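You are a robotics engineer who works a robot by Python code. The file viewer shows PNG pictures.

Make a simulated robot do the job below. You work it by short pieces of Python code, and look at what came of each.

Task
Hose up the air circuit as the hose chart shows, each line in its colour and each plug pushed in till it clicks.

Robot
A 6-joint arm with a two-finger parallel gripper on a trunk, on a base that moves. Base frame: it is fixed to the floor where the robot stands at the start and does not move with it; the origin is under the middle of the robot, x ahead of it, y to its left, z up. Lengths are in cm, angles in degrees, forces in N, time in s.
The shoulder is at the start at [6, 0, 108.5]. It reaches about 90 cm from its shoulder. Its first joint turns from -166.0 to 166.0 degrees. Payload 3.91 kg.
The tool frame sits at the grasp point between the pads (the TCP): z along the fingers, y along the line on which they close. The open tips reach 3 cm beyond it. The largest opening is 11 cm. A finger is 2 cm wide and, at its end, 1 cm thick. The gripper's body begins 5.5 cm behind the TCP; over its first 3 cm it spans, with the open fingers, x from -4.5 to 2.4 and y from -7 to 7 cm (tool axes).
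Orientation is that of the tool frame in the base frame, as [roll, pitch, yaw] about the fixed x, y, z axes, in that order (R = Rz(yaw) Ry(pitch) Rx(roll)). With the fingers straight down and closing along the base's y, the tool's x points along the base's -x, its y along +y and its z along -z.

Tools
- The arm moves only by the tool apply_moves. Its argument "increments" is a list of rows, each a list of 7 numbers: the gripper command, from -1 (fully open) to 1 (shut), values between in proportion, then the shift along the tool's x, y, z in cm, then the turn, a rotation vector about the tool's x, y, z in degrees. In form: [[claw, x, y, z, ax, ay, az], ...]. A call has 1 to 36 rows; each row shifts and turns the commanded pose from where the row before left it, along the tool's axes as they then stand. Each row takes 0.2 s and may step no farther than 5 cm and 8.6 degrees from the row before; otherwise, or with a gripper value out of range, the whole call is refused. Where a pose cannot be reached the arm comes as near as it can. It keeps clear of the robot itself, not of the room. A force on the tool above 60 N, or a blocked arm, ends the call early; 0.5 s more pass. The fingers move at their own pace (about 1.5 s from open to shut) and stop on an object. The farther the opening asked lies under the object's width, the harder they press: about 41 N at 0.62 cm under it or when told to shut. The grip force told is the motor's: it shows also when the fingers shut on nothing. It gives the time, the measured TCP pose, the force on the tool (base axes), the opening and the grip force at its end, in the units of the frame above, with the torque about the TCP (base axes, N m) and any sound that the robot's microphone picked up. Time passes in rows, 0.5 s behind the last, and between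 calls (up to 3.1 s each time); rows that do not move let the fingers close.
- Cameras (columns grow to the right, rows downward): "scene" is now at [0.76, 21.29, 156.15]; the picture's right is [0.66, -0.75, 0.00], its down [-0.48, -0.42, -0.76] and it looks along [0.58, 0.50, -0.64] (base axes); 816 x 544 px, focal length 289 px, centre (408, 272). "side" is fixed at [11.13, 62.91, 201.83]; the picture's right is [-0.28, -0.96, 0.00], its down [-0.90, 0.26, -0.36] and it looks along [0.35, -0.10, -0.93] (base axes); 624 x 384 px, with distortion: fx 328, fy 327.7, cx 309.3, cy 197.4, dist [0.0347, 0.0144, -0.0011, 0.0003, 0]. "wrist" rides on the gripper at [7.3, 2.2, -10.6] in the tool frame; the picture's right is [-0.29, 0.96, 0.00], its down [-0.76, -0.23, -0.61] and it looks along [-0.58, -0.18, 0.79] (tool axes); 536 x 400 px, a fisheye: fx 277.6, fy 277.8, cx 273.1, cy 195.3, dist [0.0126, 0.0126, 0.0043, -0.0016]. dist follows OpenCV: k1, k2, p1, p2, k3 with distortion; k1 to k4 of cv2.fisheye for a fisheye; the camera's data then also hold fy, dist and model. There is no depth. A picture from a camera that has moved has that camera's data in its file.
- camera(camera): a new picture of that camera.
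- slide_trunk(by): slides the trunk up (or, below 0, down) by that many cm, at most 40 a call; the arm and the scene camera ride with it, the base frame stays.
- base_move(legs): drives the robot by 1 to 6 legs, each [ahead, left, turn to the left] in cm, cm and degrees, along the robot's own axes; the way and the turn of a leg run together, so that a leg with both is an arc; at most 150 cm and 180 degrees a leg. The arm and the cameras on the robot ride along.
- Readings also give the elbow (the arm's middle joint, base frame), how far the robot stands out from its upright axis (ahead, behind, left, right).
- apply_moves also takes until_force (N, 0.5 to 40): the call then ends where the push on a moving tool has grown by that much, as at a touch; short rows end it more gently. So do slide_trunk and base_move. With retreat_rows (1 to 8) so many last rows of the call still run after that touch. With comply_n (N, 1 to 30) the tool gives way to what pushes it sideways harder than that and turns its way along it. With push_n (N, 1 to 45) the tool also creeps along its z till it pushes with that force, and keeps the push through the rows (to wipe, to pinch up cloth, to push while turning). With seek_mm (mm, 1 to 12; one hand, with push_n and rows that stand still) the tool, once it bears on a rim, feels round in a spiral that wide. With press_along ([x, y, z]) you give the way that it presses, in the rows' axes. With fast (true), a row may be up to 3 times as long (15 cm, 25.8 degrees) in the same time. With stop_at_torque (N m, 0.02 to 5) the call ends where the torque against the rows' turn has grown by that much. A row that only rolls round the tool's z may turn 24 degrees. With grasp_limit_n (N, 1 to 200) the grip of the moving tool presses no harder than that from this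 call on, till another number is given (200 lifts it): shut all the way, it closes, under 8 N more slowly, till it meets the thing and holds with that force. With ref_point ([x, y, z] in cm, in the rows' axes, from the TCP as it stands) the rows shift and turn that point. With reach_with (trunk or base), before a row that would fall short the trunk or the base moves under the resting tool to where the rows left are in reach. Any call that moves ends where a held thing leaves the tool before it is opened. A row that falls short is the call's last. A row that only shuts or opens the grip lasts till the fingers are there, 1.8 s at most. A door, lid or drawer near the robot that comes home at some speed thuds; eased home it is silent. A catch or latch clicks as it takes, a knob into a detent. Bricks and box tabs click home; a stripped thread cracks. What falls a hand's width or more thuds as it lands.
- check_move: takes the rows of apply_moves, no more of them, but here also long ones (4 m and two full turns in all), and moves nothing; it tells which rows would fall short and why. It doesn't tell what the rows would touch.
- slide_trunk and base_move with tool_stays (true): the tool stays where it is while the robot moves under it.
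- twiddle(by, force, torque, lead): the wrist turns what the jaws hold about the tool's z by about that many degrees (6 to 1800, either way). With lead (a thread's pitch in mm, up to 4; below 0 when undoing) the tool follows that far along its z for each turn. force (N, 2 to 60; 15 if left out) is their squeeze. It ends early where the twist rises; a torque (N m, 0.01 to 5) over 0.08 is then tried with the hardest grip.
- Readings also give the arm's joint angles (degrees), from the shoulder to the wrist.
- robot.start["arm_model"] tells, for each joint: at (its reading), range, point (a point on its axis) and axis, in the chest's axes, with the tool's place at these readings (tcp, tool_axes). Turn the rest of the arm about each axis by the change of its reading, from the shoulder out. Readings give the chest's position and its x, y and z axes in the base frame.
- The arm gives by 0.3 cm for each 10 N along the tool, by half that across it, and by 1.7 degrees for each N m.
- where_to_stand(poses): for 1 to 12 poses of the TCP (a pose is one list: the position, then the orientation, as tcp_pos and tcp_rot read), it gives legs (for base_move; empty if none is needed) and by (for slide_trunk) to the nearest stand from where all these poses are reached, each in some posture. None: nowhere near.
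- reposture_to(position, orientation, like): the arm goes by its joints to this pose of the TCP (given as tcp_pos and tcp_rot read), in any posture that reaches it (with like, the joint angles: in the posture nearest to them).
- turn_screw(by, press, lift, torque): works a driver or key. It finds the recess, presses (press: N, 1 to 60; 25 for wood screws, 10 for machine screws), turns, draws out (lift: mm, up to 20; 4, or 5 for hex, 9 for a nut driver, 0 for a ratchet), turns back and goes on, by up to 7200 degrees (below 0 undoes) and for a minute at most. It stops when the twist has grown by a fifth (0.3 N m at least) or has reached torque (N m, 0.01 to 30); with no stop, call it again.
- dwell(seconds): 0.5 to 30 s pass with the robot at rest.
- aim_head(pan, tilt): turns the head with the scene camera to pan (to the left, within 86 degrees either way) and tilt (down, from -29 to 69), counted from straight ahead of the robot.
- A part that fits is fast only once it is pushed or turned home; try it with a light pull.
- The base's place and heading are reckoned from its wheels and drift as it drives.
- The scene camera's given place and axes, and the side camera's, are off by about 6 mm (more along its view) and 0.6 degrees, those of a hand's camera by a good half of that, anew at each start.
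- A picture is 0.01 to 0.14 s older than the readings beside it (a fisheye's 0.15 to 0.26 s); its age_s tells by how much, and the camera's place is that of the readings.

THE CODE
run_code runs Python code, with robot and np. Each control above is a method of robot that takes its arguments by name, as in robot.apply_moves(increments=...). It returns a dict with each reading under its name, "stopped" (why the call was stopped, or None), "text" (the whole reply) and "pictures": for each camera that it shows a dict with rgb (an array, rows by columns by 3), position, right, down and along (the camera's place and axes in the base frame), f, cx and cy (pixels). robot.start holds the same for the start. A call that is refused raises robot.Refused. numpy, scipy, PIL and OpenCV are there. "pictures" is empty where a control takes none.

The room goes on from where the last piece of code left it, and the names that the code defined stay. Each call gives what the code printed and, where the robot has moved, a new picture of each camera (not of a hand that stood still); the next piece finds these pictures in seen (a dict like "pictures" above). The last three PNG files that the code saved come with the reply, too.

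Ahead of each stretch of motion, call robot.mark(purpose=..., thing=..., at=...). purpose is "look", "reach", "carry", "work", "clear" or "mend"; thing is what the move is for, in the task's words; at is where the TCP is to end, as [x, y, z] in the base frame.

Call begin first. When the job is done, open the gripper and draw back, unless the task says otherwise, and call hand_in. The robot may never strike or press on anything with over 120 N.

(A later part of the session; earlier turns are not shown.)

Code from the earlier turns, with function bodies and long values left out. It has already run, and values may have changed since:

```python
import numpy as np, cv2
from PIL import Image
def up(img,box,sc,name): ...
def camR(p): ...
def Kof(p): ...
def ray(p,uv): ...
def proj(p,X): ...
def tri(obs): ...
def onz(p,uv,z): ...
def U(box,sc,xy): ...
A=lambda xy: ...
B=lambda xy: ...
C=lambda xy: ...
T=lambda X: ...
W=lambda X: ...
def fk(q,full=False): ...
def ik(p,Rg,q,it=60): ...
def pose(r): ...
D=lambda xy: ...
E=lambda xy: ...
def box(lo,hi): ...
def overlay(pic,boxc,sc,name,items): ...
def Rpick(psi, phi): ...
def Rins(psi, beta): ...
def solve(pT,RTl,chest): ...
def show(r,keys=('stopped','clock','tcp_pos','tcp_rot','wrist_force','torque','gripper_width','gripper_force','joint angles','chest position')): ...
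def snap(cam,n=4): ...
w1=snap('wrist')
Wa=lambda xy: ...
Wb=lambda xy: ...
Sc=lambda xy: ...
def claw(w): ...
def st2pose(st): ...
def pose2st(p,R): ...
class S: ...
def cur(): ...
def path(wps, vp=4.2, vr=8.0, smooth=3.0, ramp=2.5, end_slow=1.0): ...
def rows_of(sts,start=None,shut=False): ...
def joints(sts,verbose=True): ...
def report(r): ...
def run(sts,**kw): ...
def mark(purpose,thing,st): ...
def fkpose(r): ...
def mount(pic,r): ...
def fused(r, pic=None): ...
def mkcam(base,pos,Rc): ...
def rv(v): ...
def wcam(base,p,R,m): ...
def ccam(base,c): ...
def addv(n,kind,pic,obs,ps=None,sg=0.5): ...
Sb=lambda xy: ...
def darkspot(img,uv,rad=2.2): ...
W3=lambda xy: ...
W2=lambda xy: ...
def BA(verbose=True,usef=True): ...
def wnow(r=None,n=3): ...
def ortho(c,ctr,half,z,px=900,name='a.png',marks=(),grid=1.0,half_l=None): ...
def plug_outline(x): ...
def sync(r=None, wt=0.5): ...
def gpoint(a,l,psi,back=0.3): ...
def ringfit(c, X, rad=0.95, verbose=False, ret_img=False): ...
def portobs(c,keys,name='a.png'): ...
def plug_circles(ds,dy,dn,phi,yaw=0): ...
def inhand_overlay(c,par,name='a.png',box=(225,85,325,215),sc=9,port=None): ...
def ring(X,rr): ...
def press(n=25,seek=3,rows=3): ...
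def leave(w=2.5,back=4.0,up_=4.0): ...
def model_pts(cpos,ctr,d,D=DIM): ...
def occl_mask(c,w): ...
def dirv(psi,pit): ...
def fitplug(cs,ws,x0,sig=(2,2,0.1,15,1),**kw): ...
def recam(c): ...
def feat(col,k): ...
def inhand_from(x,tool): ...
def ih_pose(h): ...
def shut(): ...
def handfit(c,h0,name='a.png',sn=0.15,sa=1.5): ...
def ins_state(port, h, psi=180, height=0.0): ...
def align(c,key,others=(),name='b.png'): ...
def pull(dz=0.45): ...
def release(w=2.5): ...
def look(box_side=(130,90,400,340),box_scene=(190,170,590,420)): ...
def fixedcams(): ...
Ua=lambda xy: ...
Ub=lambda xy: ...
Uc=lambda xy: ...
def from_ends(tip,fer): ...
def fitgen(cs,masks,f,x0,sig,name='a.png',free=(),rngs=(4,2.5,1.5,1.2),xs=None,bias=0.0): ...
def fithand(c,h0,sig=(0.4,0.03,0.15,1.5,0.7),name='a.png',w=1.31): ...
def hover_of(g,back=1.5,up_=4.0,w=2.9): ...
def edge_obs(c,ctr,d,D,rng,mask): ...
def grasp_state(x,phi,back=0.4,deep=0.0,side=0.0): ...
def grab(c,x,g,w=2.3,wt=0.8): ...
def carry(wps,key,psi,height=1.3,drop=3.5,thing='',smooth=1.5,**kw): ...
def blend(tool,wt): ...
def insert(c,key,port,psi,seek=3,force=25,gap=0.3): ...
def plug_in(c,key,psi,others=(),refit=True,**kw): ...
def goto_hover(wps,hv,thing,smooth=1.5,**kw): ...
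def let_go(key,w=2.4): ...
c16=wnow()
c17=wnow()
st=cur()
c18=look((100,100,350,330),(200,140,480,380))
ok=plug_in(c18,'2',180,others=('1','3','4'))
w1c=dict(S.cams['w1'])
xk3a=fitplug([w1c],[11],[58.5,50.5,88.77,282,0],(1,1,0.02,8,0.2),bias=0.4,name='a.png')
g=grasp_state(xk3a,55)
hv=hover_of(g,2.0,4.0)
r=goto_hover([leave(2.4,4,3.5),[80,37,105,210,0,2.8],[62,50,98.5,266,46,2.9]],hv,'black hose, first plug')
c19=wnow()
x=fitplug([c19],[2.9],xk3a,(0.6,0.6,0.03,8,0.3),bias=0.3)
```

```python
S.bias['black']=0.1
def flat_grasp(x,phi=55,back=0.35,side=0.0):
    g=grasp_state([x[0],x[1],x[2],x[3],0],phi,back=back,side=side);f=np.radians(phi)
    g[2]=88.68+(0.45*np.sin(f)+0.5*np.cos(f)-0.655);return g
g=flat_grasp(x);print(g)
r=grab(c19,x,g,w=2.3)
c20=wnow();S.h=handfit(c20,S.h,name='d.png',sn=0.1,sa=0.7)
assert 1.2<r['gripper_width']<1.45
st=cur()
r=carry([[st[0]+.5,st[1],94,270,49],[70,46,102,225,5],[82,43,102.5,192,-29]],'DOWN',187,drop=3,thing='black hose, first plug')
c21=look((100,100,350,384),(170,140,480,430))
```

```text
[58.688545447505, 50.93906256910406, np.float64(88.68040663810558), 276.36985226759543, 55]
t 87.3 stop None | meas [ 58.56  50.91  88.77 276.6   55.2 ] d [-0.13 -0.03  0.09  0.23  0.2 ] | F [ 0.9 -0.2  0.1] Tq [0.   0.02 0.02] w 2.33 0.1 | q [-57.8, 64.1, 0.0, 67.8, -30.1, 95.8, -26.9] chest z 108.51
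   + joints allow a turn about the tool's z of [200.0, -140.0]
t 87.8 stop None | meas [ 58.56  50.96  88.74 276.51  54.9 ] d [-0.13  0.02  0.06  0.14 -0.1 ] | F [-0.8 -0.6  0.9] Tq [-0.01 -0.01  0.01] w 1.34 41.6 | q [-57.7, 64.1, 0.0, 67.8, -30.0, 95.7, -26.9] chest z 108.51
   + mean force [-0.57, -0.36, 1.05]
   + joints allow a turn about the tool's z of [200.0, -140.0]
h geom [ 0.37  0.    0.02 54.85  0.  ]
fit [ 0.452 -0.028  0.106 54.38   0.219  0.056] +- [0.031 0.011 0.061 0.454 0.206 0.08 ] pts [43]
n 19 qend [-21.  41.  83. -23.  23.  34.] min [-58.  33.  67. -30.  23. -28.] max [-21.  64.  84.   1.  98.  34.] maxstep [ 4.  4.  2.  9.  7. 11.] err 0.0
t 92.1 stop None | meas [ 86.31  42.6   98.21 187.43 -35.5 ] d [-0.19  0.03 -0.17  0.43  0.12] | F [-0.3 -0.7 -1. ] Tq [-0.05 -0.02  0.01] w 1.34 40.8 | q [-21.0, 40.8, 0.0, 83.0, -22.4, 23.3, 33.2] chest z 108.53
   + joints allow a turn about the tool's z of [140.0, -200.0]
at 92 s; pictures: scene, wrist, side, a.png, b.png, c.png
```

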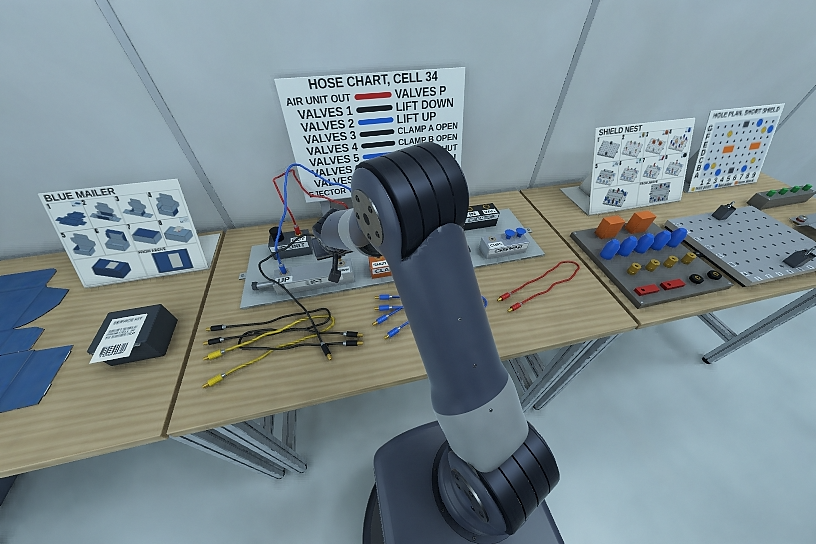

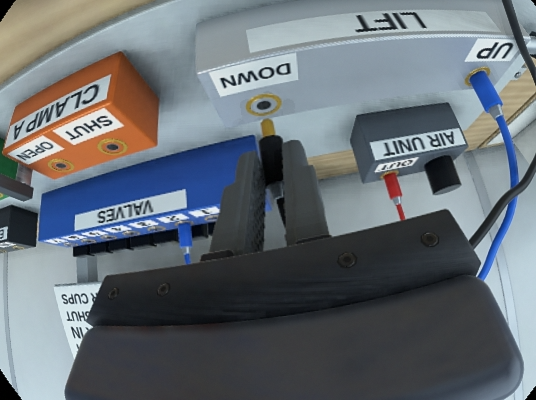

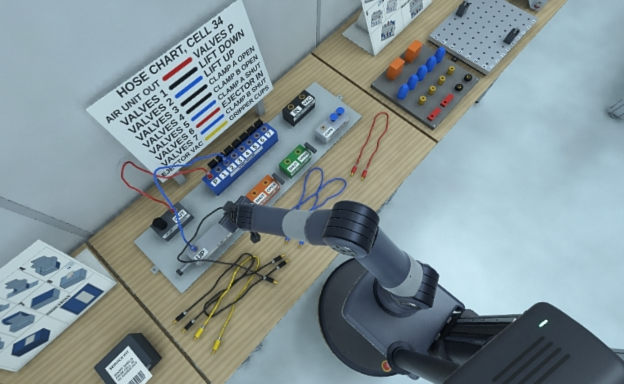

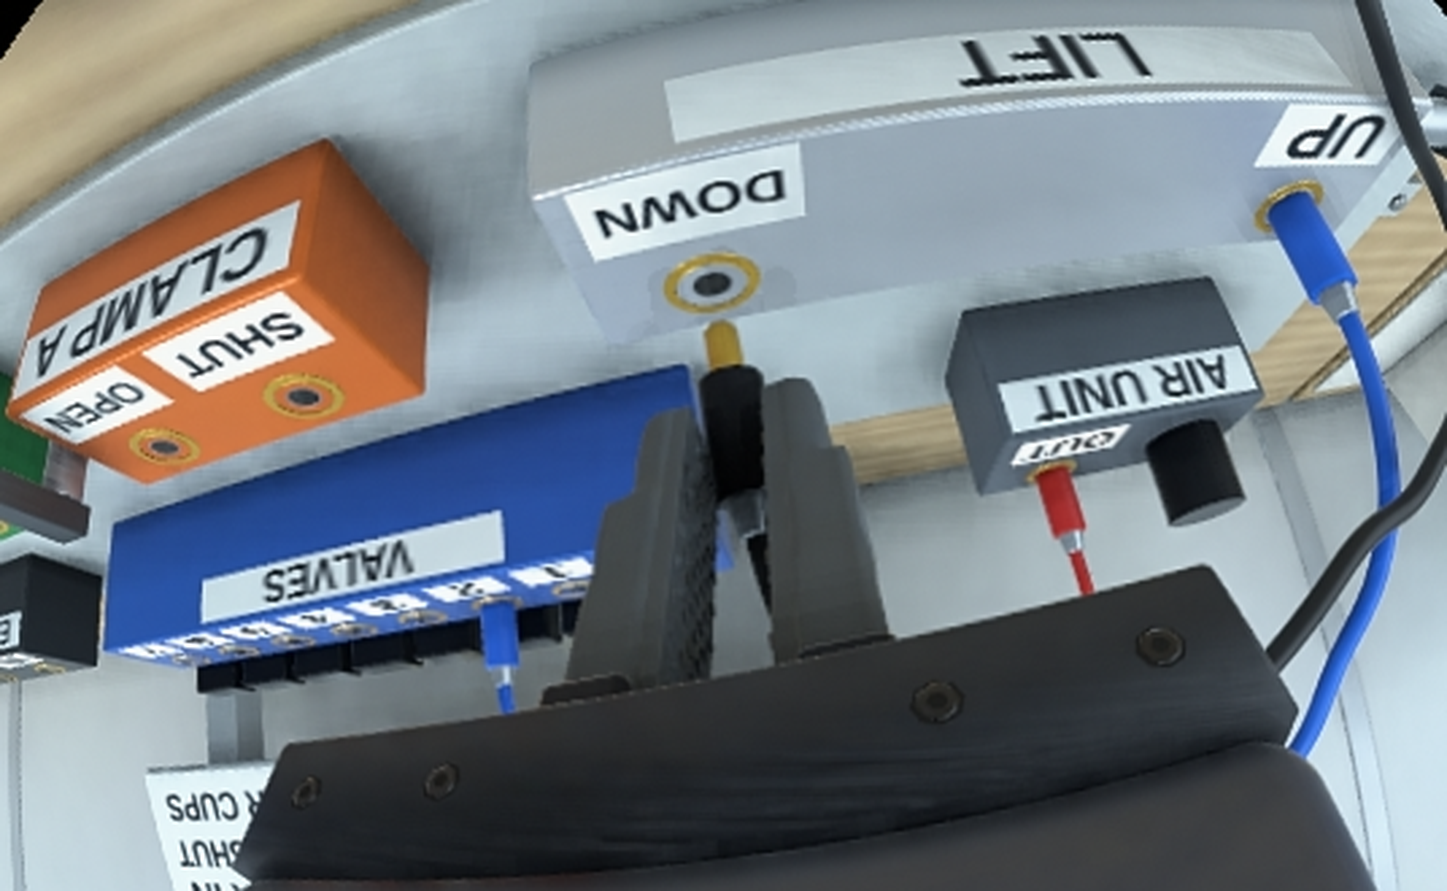

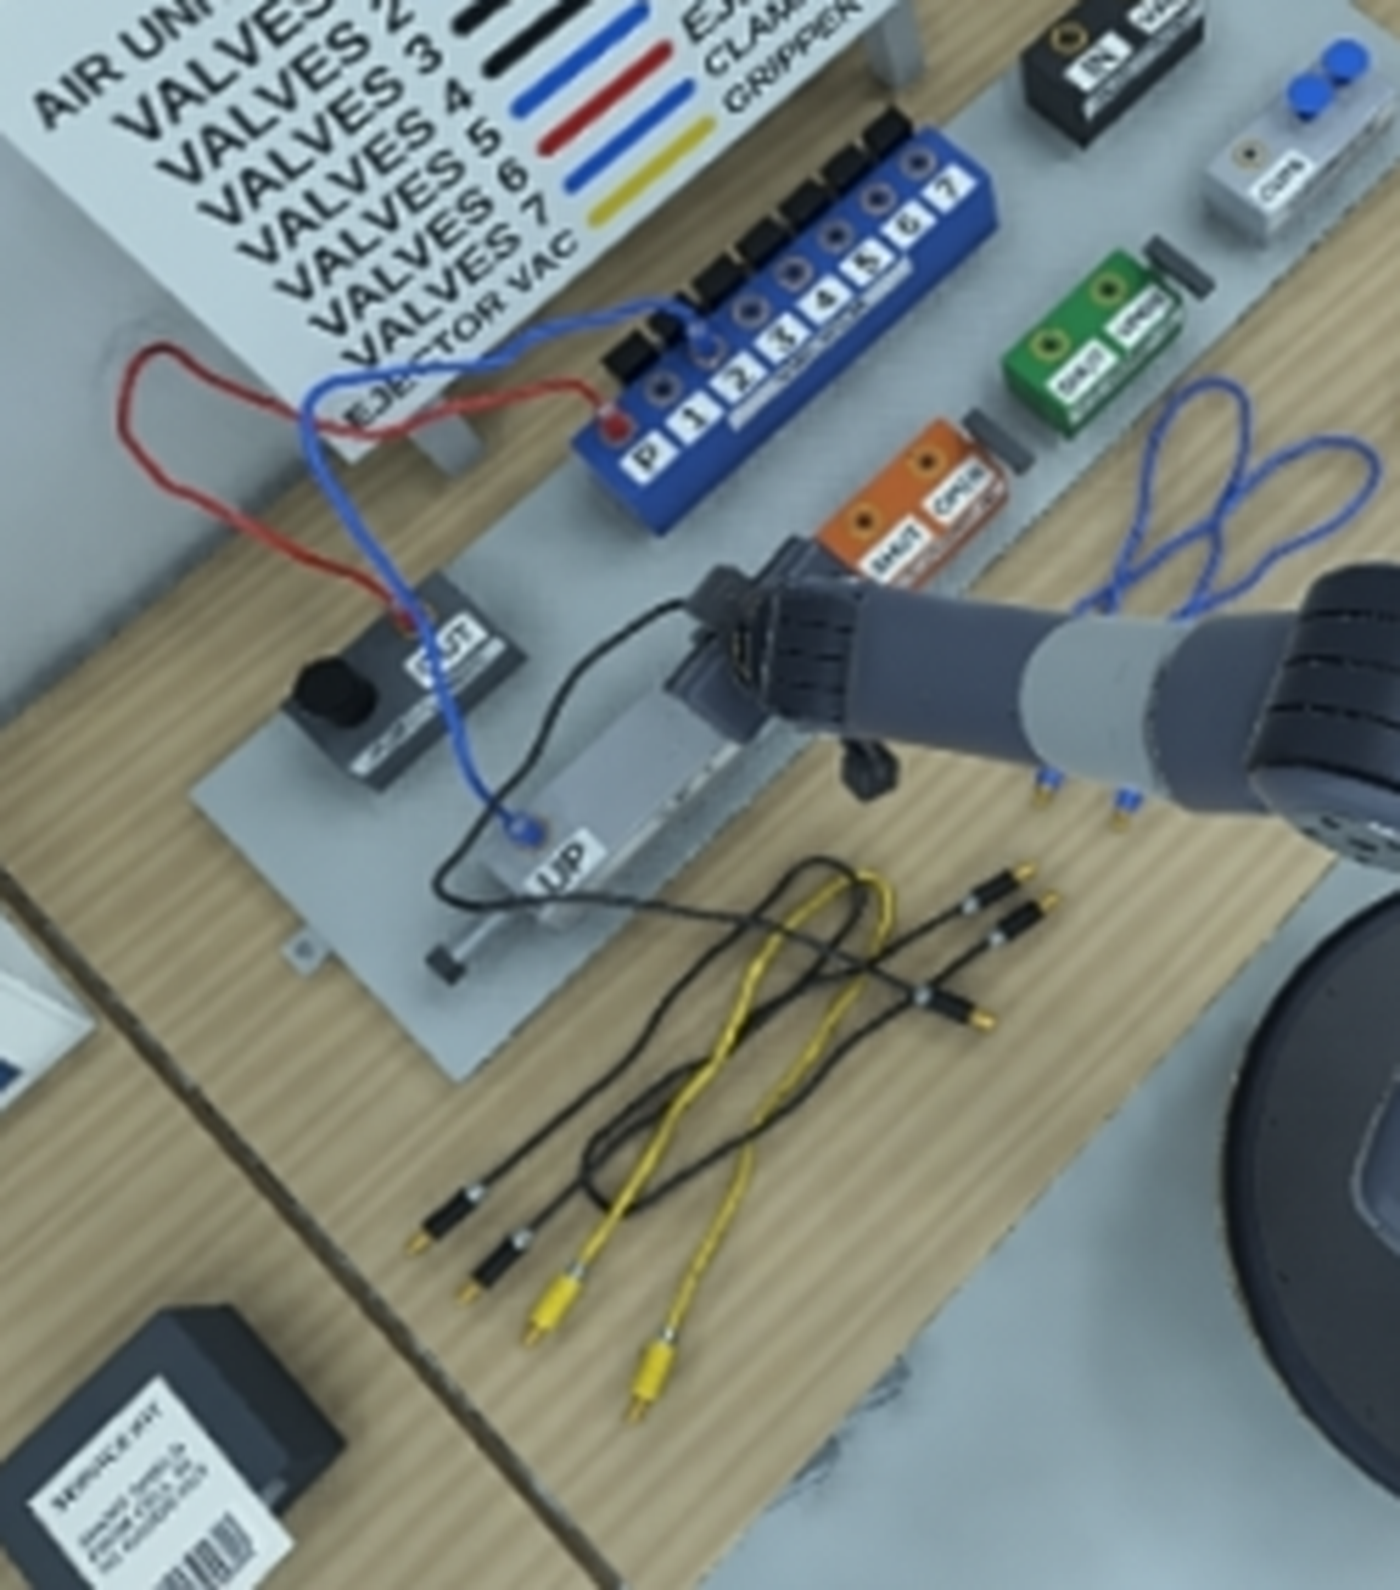

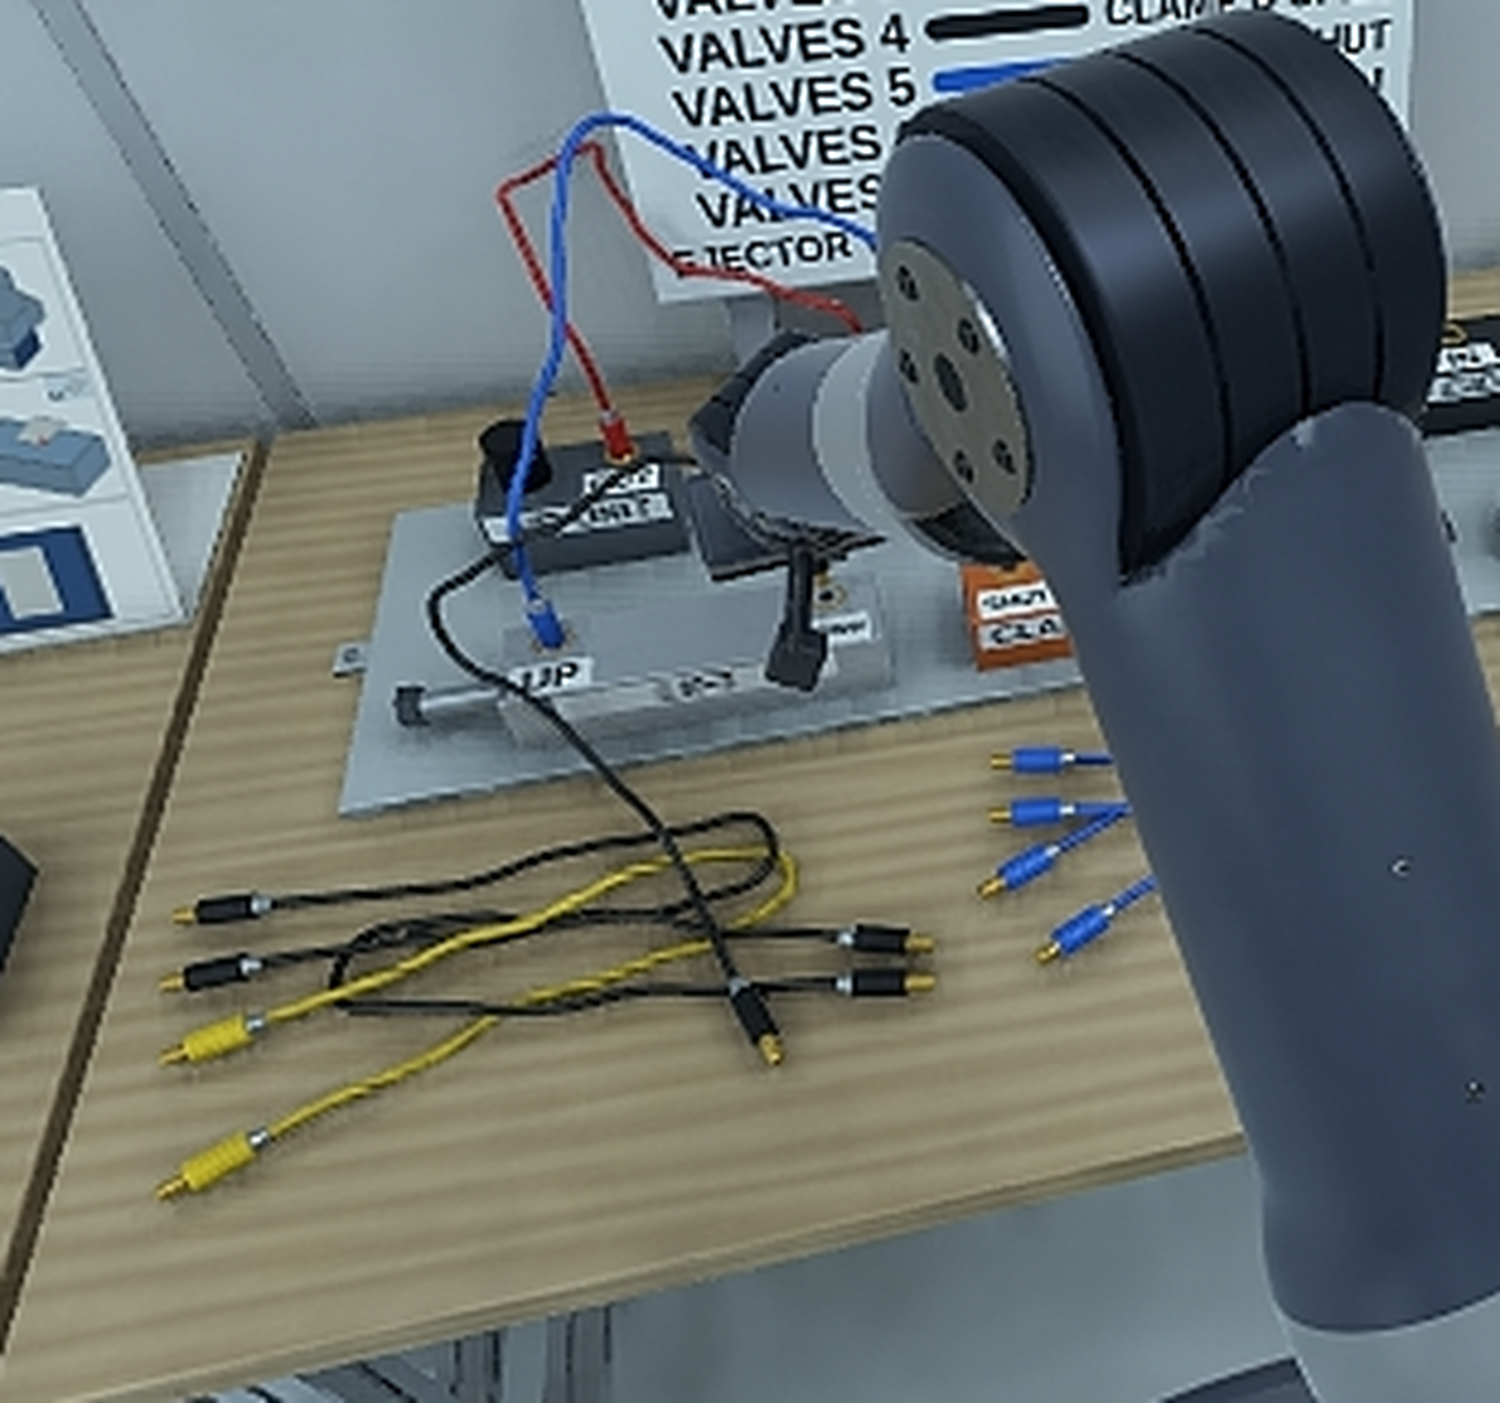

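```python
def pull(dz=0.55):
    st=cur();z0=st[2]
    r=run([[st[0],st[1],z0+d,st[3],st[4],0] for d in (dz*.4,dz*.8,dz)])
    print('PULL rose',round(pose2st(*fused(r))[2]-z0,2),'Fz',r['wrist_force'][2]);return r
ok=plug_in(c21,'DOWN',187);print(ok)
S.side=snap('side');S.scene=snap('scene')
def crops(ctr,hs=22,hc=30,name='a.png'):
    # enlarged side and head crops around a bench point, with pixel ticks
    sd,sc=fixedcams();ims=[];S.cr=[]
    for c,h in((sd,hs),(sc,hc)):
        m=proj(c,W(ctr))[0].round().astype(int);k=700/(2*h)
        ims.append(np.array(Image.fromarray(c['rgb']).crop((m[0]-h,m[1]-h,m[0]+h,m[1]+h)).resize((700,700),Image.LANCZOS)));S.cr.append((c,m-h,k))
    Image.fromarray(np.hstack(ims)).save(name)
def cpx(xy):
    i=int(xy[0]>=700);c,o,k=S.cr[i];return c,U(o,k,(xy[0]-700*i,xy[1]))
def plug_from_crops(tips_,fers_):
    tp,e1=tri([cpx(q) for q in tips_]);fr,e2=tri([cpx(q) for q in fers_]);x0,L=from_ends(tp,fr);print(x0.round(2),'len',round(L,2),np.round(e1+e2,2));return x0
crops([61,49,89.5])
```

```text
fit [ 0.465 -0.033  0.096 54.232 -0.105 -0.083] +- [0.027 0.01  0.047 0.432 0.206 0.082] pts [43]
DOWN [263.2 104.8] [-0.03  0.08] 58.3 1.01
port shift [-0.01  0.07 -0.02]
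corr [ 0.05  0.02 -0.94 -0.28 -0.27]
t 92.8 stop None | meas [ 86.54  42.79  97.42 186.89 -35.8 ] d [ 0.06  0.12  0.04 -0.11 -0.03] | F [ 0.2 -0.8 -0.6] Tq [-0.03 -0.02 -0.02] w 1.34 41.0 | q [-21.2, 41.9, 0.0, 83.2, -25.1, 21.8, 36.4] chest z 108.53
   + joints allow a turn about the tool's z of [130.0, -210.0]
t 97.9 stop stopped in row 3: it sank and bears again, or is held from two sides; the commanded pose is now the measured one | meas [ 86.38  42.6   95.7  186.29 -37.8 ] d [-0.11 -0.07 -1.68 -0.71 -2.03] | F [-2.6 -1.8  3.8] Tq [-0.05  0.03 -0.04] w 1.34 41.5 | q [-21.6, 43.6, 0.0, 85.2, -35.6, 17.6, 47.8] chest z 108.49
   + mean force [-0.91, -1.5, 7.63]
   + joints allow a turn about the tool's z of [120.0, -220.0]
   + the tool went since the first touch [-0.03, -0.02, -0.69]
   + heard snap
   + stopped in row 3 it sank and bears again, or is held from two sides; the commanded pose is now the measured one
depth 1.38 lateral [-0.11 -0.07] heard snap
t 98.8 stop None | meas [ 86.41  42.61  95.71 186.17 -37.3 ] d [ 0.03  0.01 -0.54 -0.12  0.5 ] | F [-0.7 -1.7 -8.8] Tq [-0.08  0.18 -0.04] w 1.34 41.2 | q [-21.5, 43.6, 0.0, 84.8, -33.9, 18.3, 46.0] chest z 108.52
   + joints allow a turn about the tool's z of [120.0, -220.0]
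PULL rose 0.01 Fz -8.8
True
at 99 s; pictures: scene, wrist, side, d.png, e.png, a.png
```

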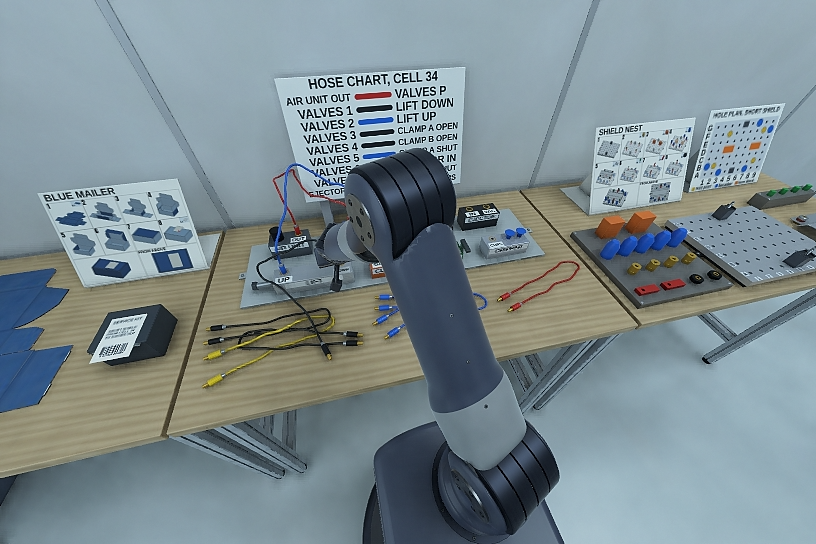

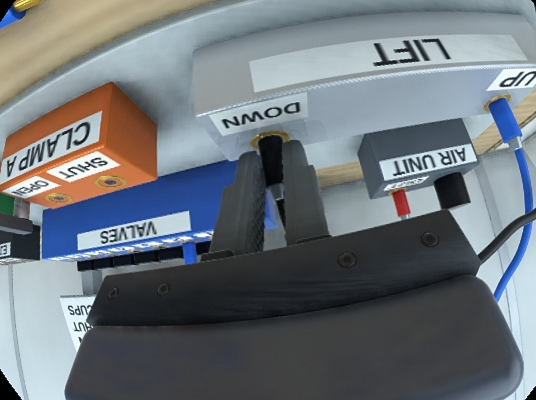

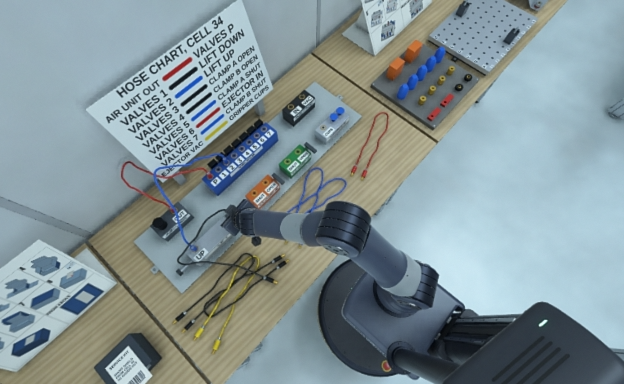

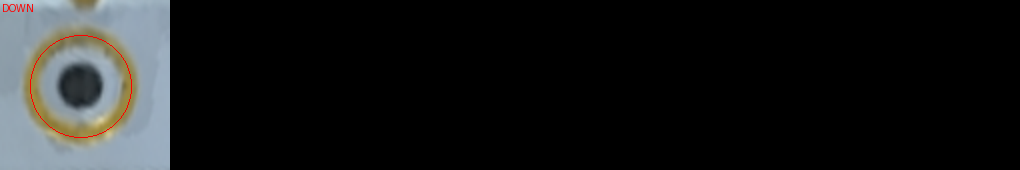

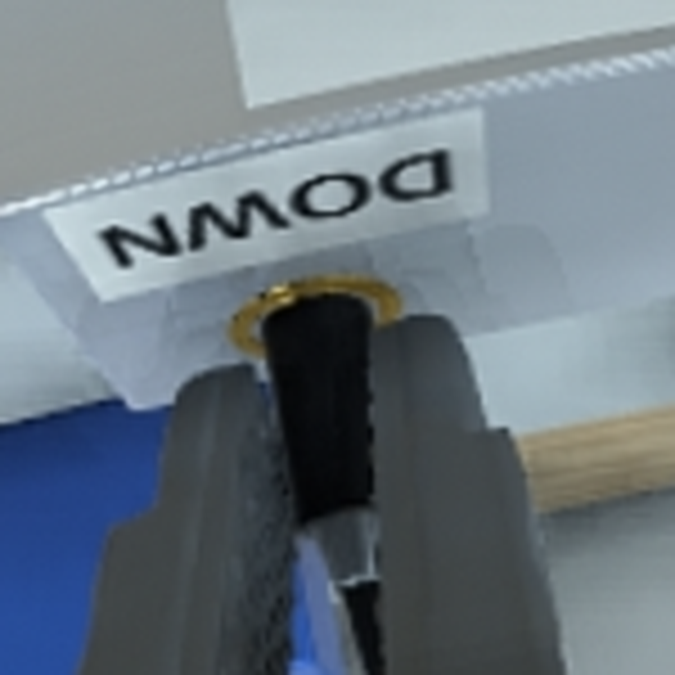

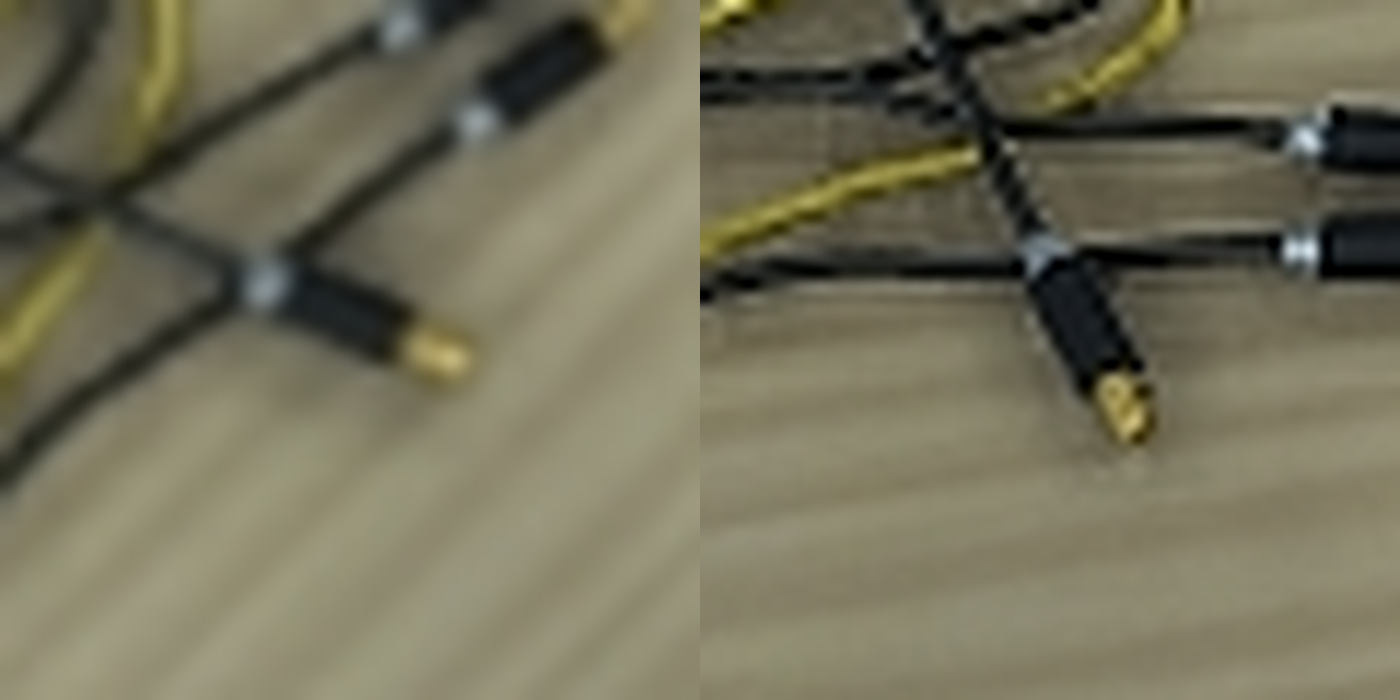

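```python
x0=plug_from_crops([(474,366),(1138,445)],[(240,276),(1036,236)])
let_go('DOWN')
x0[4]=np.clip(x0[4],-15,0);x0[2]=max(88.77,88.4+2.53*np.sin(np.radians(-x0[4])))
g=grasp_state(x0,55+x0[4]-5);hv=hover_of(g,2.0,4.0)
r=goto_hover([leave(2.4,4,3),[70,46,99,200,10,2.8]],hv,'black hose, second plug')
c22=wnow();up(c22['rgb'],(120,0,420,260),4,'b.png')
x=fitplug([c22],[2.9],x0,(0.6,0.6,0.15,8,8),bias=0.15)
```

```text
[ 61.97  48.73  88.97 201.68  -7.42] len 5.32 [0.06 0.06 0.09 0.09]
t 100.2 stop None | meas [ 86.49  42.6   95.71 186.25 -37.3 ] d [ 0.11  0.   -0.54 -0.04  0.5 ] | F [ 0.3 -0.4  1. ] Tq [-0.02  0.02  0.03] w 2.43 0.1 | q [-21.6, 43.6, 0.0, 84.7, -34.1, 18.6, 46.1] chest z 108.54
   + mean force [0.31, -0.29, -0.65]
   + joints allow a turn about the tool's z of [120.0, -220.0]
n 14 qend [-32.  62.  54.   8. 105.  11.] min [-32.  35.  54. -34.  18.   9.] max [-22.  62.  90.   8. 105.  47.] maxstep [ 1.  5.  4. 15.  9. 15.] err 0.01
t 103.4 stop None | meas [ 64.23  49.64  92.78 201.83  41.7 ] d [ 0.03  0.03 -0.04  0.15 -0.88] | F [ 0.9 -0.6  1. ] Tq [-0.01  0.04  0.01] w 2.83 0.1 | q [-31.9, 61.9, 0.0, 55.1, 7.7, 104.0, 10.8] chest z 108.53
   + joints allow a turn about the tool's z of [160.0, -180.0]
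fit [ 61.828  48.705  88.796 201.317  -6.135   0.147] +- [0.031 0.029 0.121 0.326 0.84  0.08 ] pts [62]
at 103 s; pictures: scene, wrist, side, b.png, a.png
```

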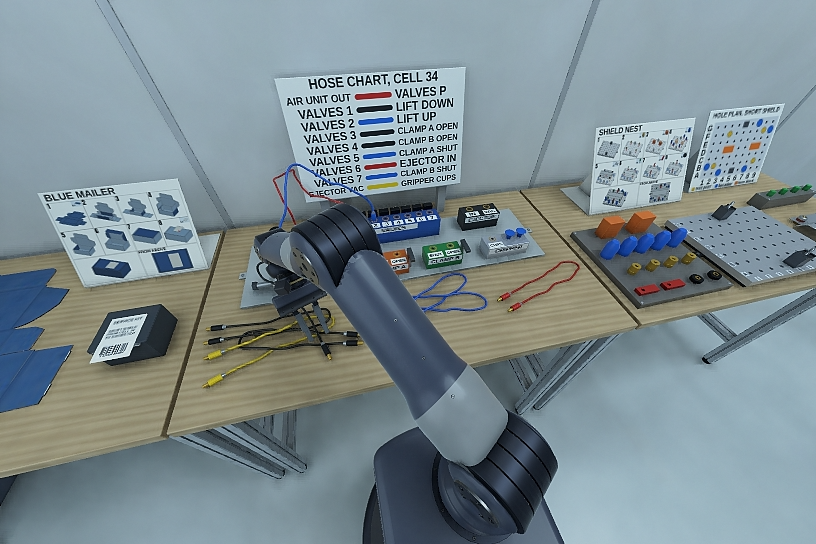

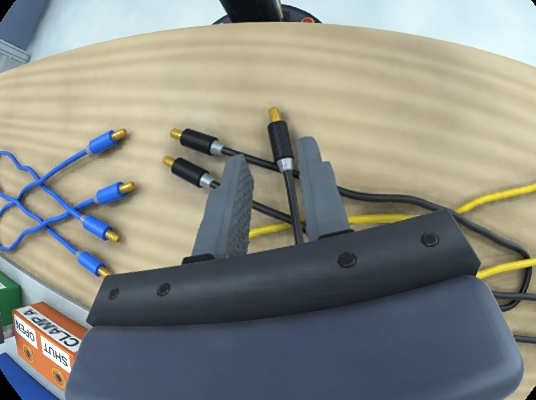

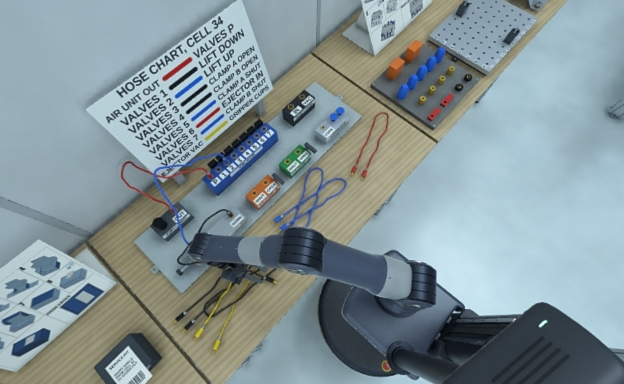

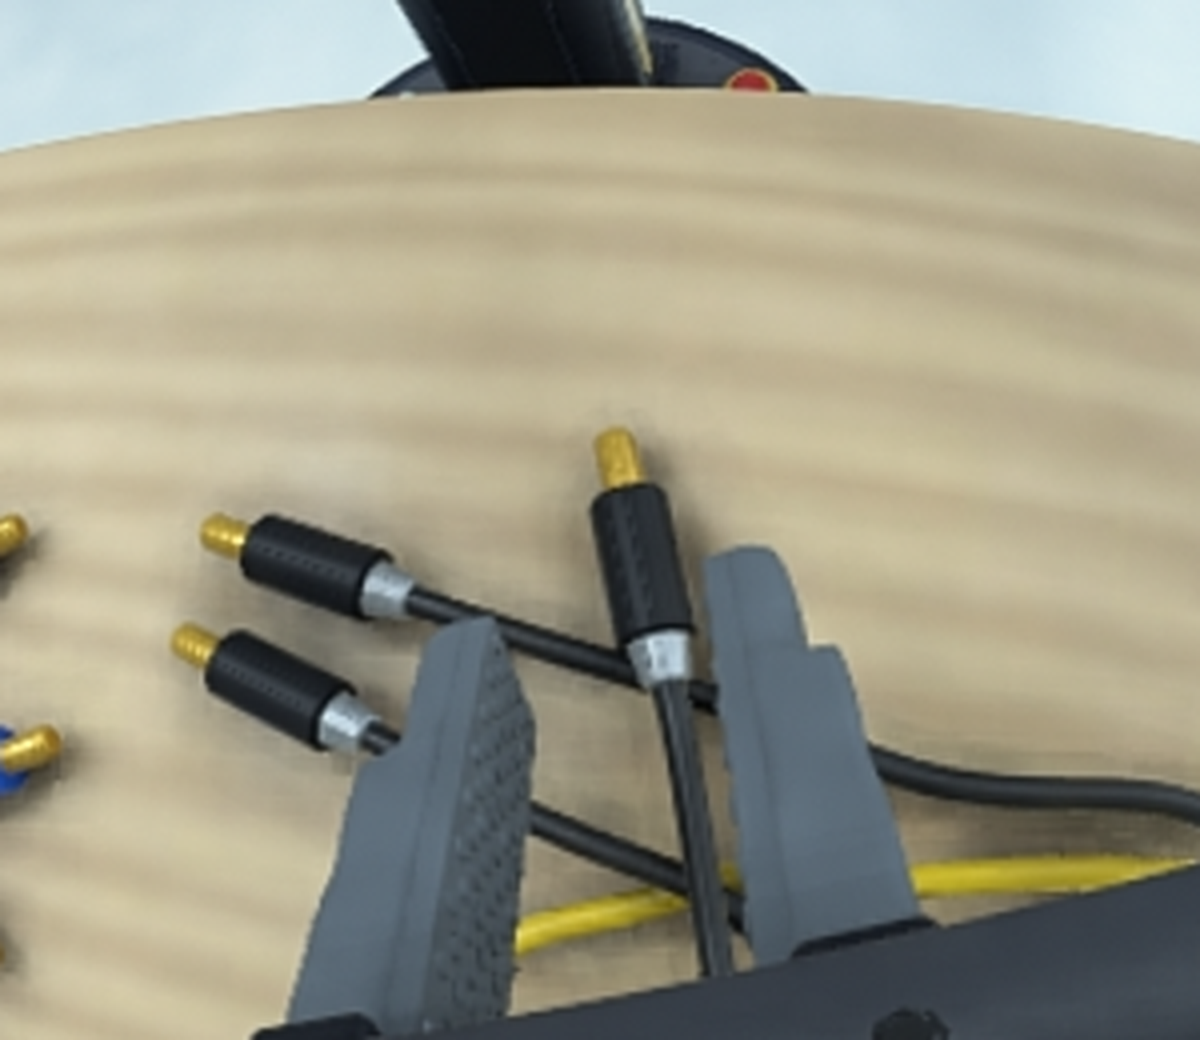

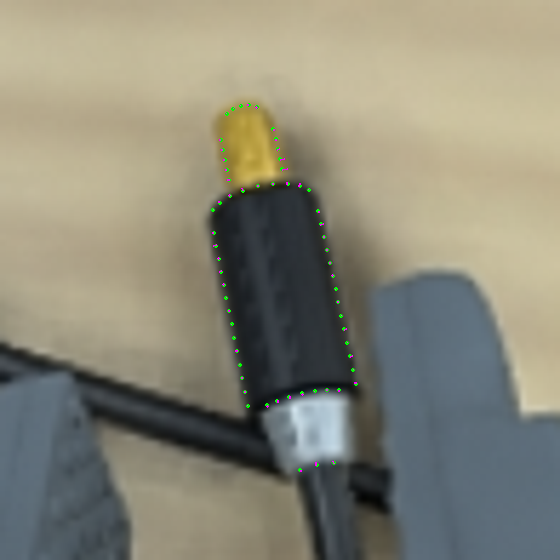

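```python
x=fitplug([c22],[2.9],[x[0],x[1],88.9,x[3],x[4]],(0.6,0.6,0.03,8,8),bias=0.3,name=None)
g=grasp_state(x,48,back=0.3);g[2]=88.78;print(g)
r=grab(c22,x,g,w=2.3)
c23=wnow();S.h=handfit(c23,S.h,name='d.png',sn=0.12,sa=1.2)
assert 1.2<r['gripper_width']<1.45
st=cur()
r=carry([[st[0]+.5,st[1]-.5,94.5,200,42],[72,37,103,196,5],[86,31,105,194,-26],[97,33,104.5,193,-35]],'1',193,drop=2.5,thing='black hose, second plug')
c24=look((100,100,350,330),(200,140,480,380))
```

```text
fit [ 61.853  48.729  88.897 201.414  -6.682   0.15 ] +- [0.012 0.01  0.03  0.324 0.643 0.083] pts [62]
[62.13030862620135, 48.83760394632587, 88.78, 201.41407145710716, 48]
t 104.5 stop None | meas [ 62.25  49.16  88.96 202.01  47.6 ] d [ 0.12  0.33  0.18  0.6  -0.4 ] | F [ 1.5  3.3 10.1] Tq [-0.16  0.02  0.03] w 2.32 0.1 | q [-32.1, 66.9, 0.0, 55.7, 9.1, 104.3, 10.0] chest z 108.56
   + joints allow a turn about the tool's z of [160.0, -180.0]
t 105.3 stop None | meas [ 62.26  48.92  88.85 201.33  47.9 ] d [ 0.13  0.08  0.07 -0.08 -0.1 ] | F [ 1.6 -1.9  6.6] Tq [-0.14  0.02  0.07] w 1.34 41.2 | q [-31.9, 67.0, 0.0, 55.8, 9.2, 104.2, 10.4] chest z 108.53
   + mean force [1.45, 0.52, 7.7]
   + joints allow a turn about the tool's z of [160.0, -180.0]
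h geom [ 0.48  0.    0.05 54.58  0.  ]
fit [ 0.297 -0.021  0.08  52.742  0.111  0.09 ] +- [0.033 0.012 0.069 0.573 0.199 0.089] pts [42]
n 17 qend [-7. 56. 51.  5. 36. -8.] min [-32.  32.  51.   0.  36.  -9.] max [ -6.  67.  79.   9. 104.  11.] maxstep [3. 7. 8. 2. 8. 3.] err 0.01
t 109.3 stop None | meas [101.48  34.19 100.56 193.07 -37.4 ] d [-0.09 -0.04 -0.05  0.07 -0.14] | F [-1.4 -0.1  0.3] Tq [-0.01 -0.01  0.01] w 1.33 40.8 | q [-6.6, 55.6, 0.0, 51.9, 5.9, 35.4, -8.7] chest z 108.43
   + joints allow a turn about the tool's z of [180.0, -160.0]
at 110 s; pictures: scene, wrist, side, a.png, b.png, c.png
```

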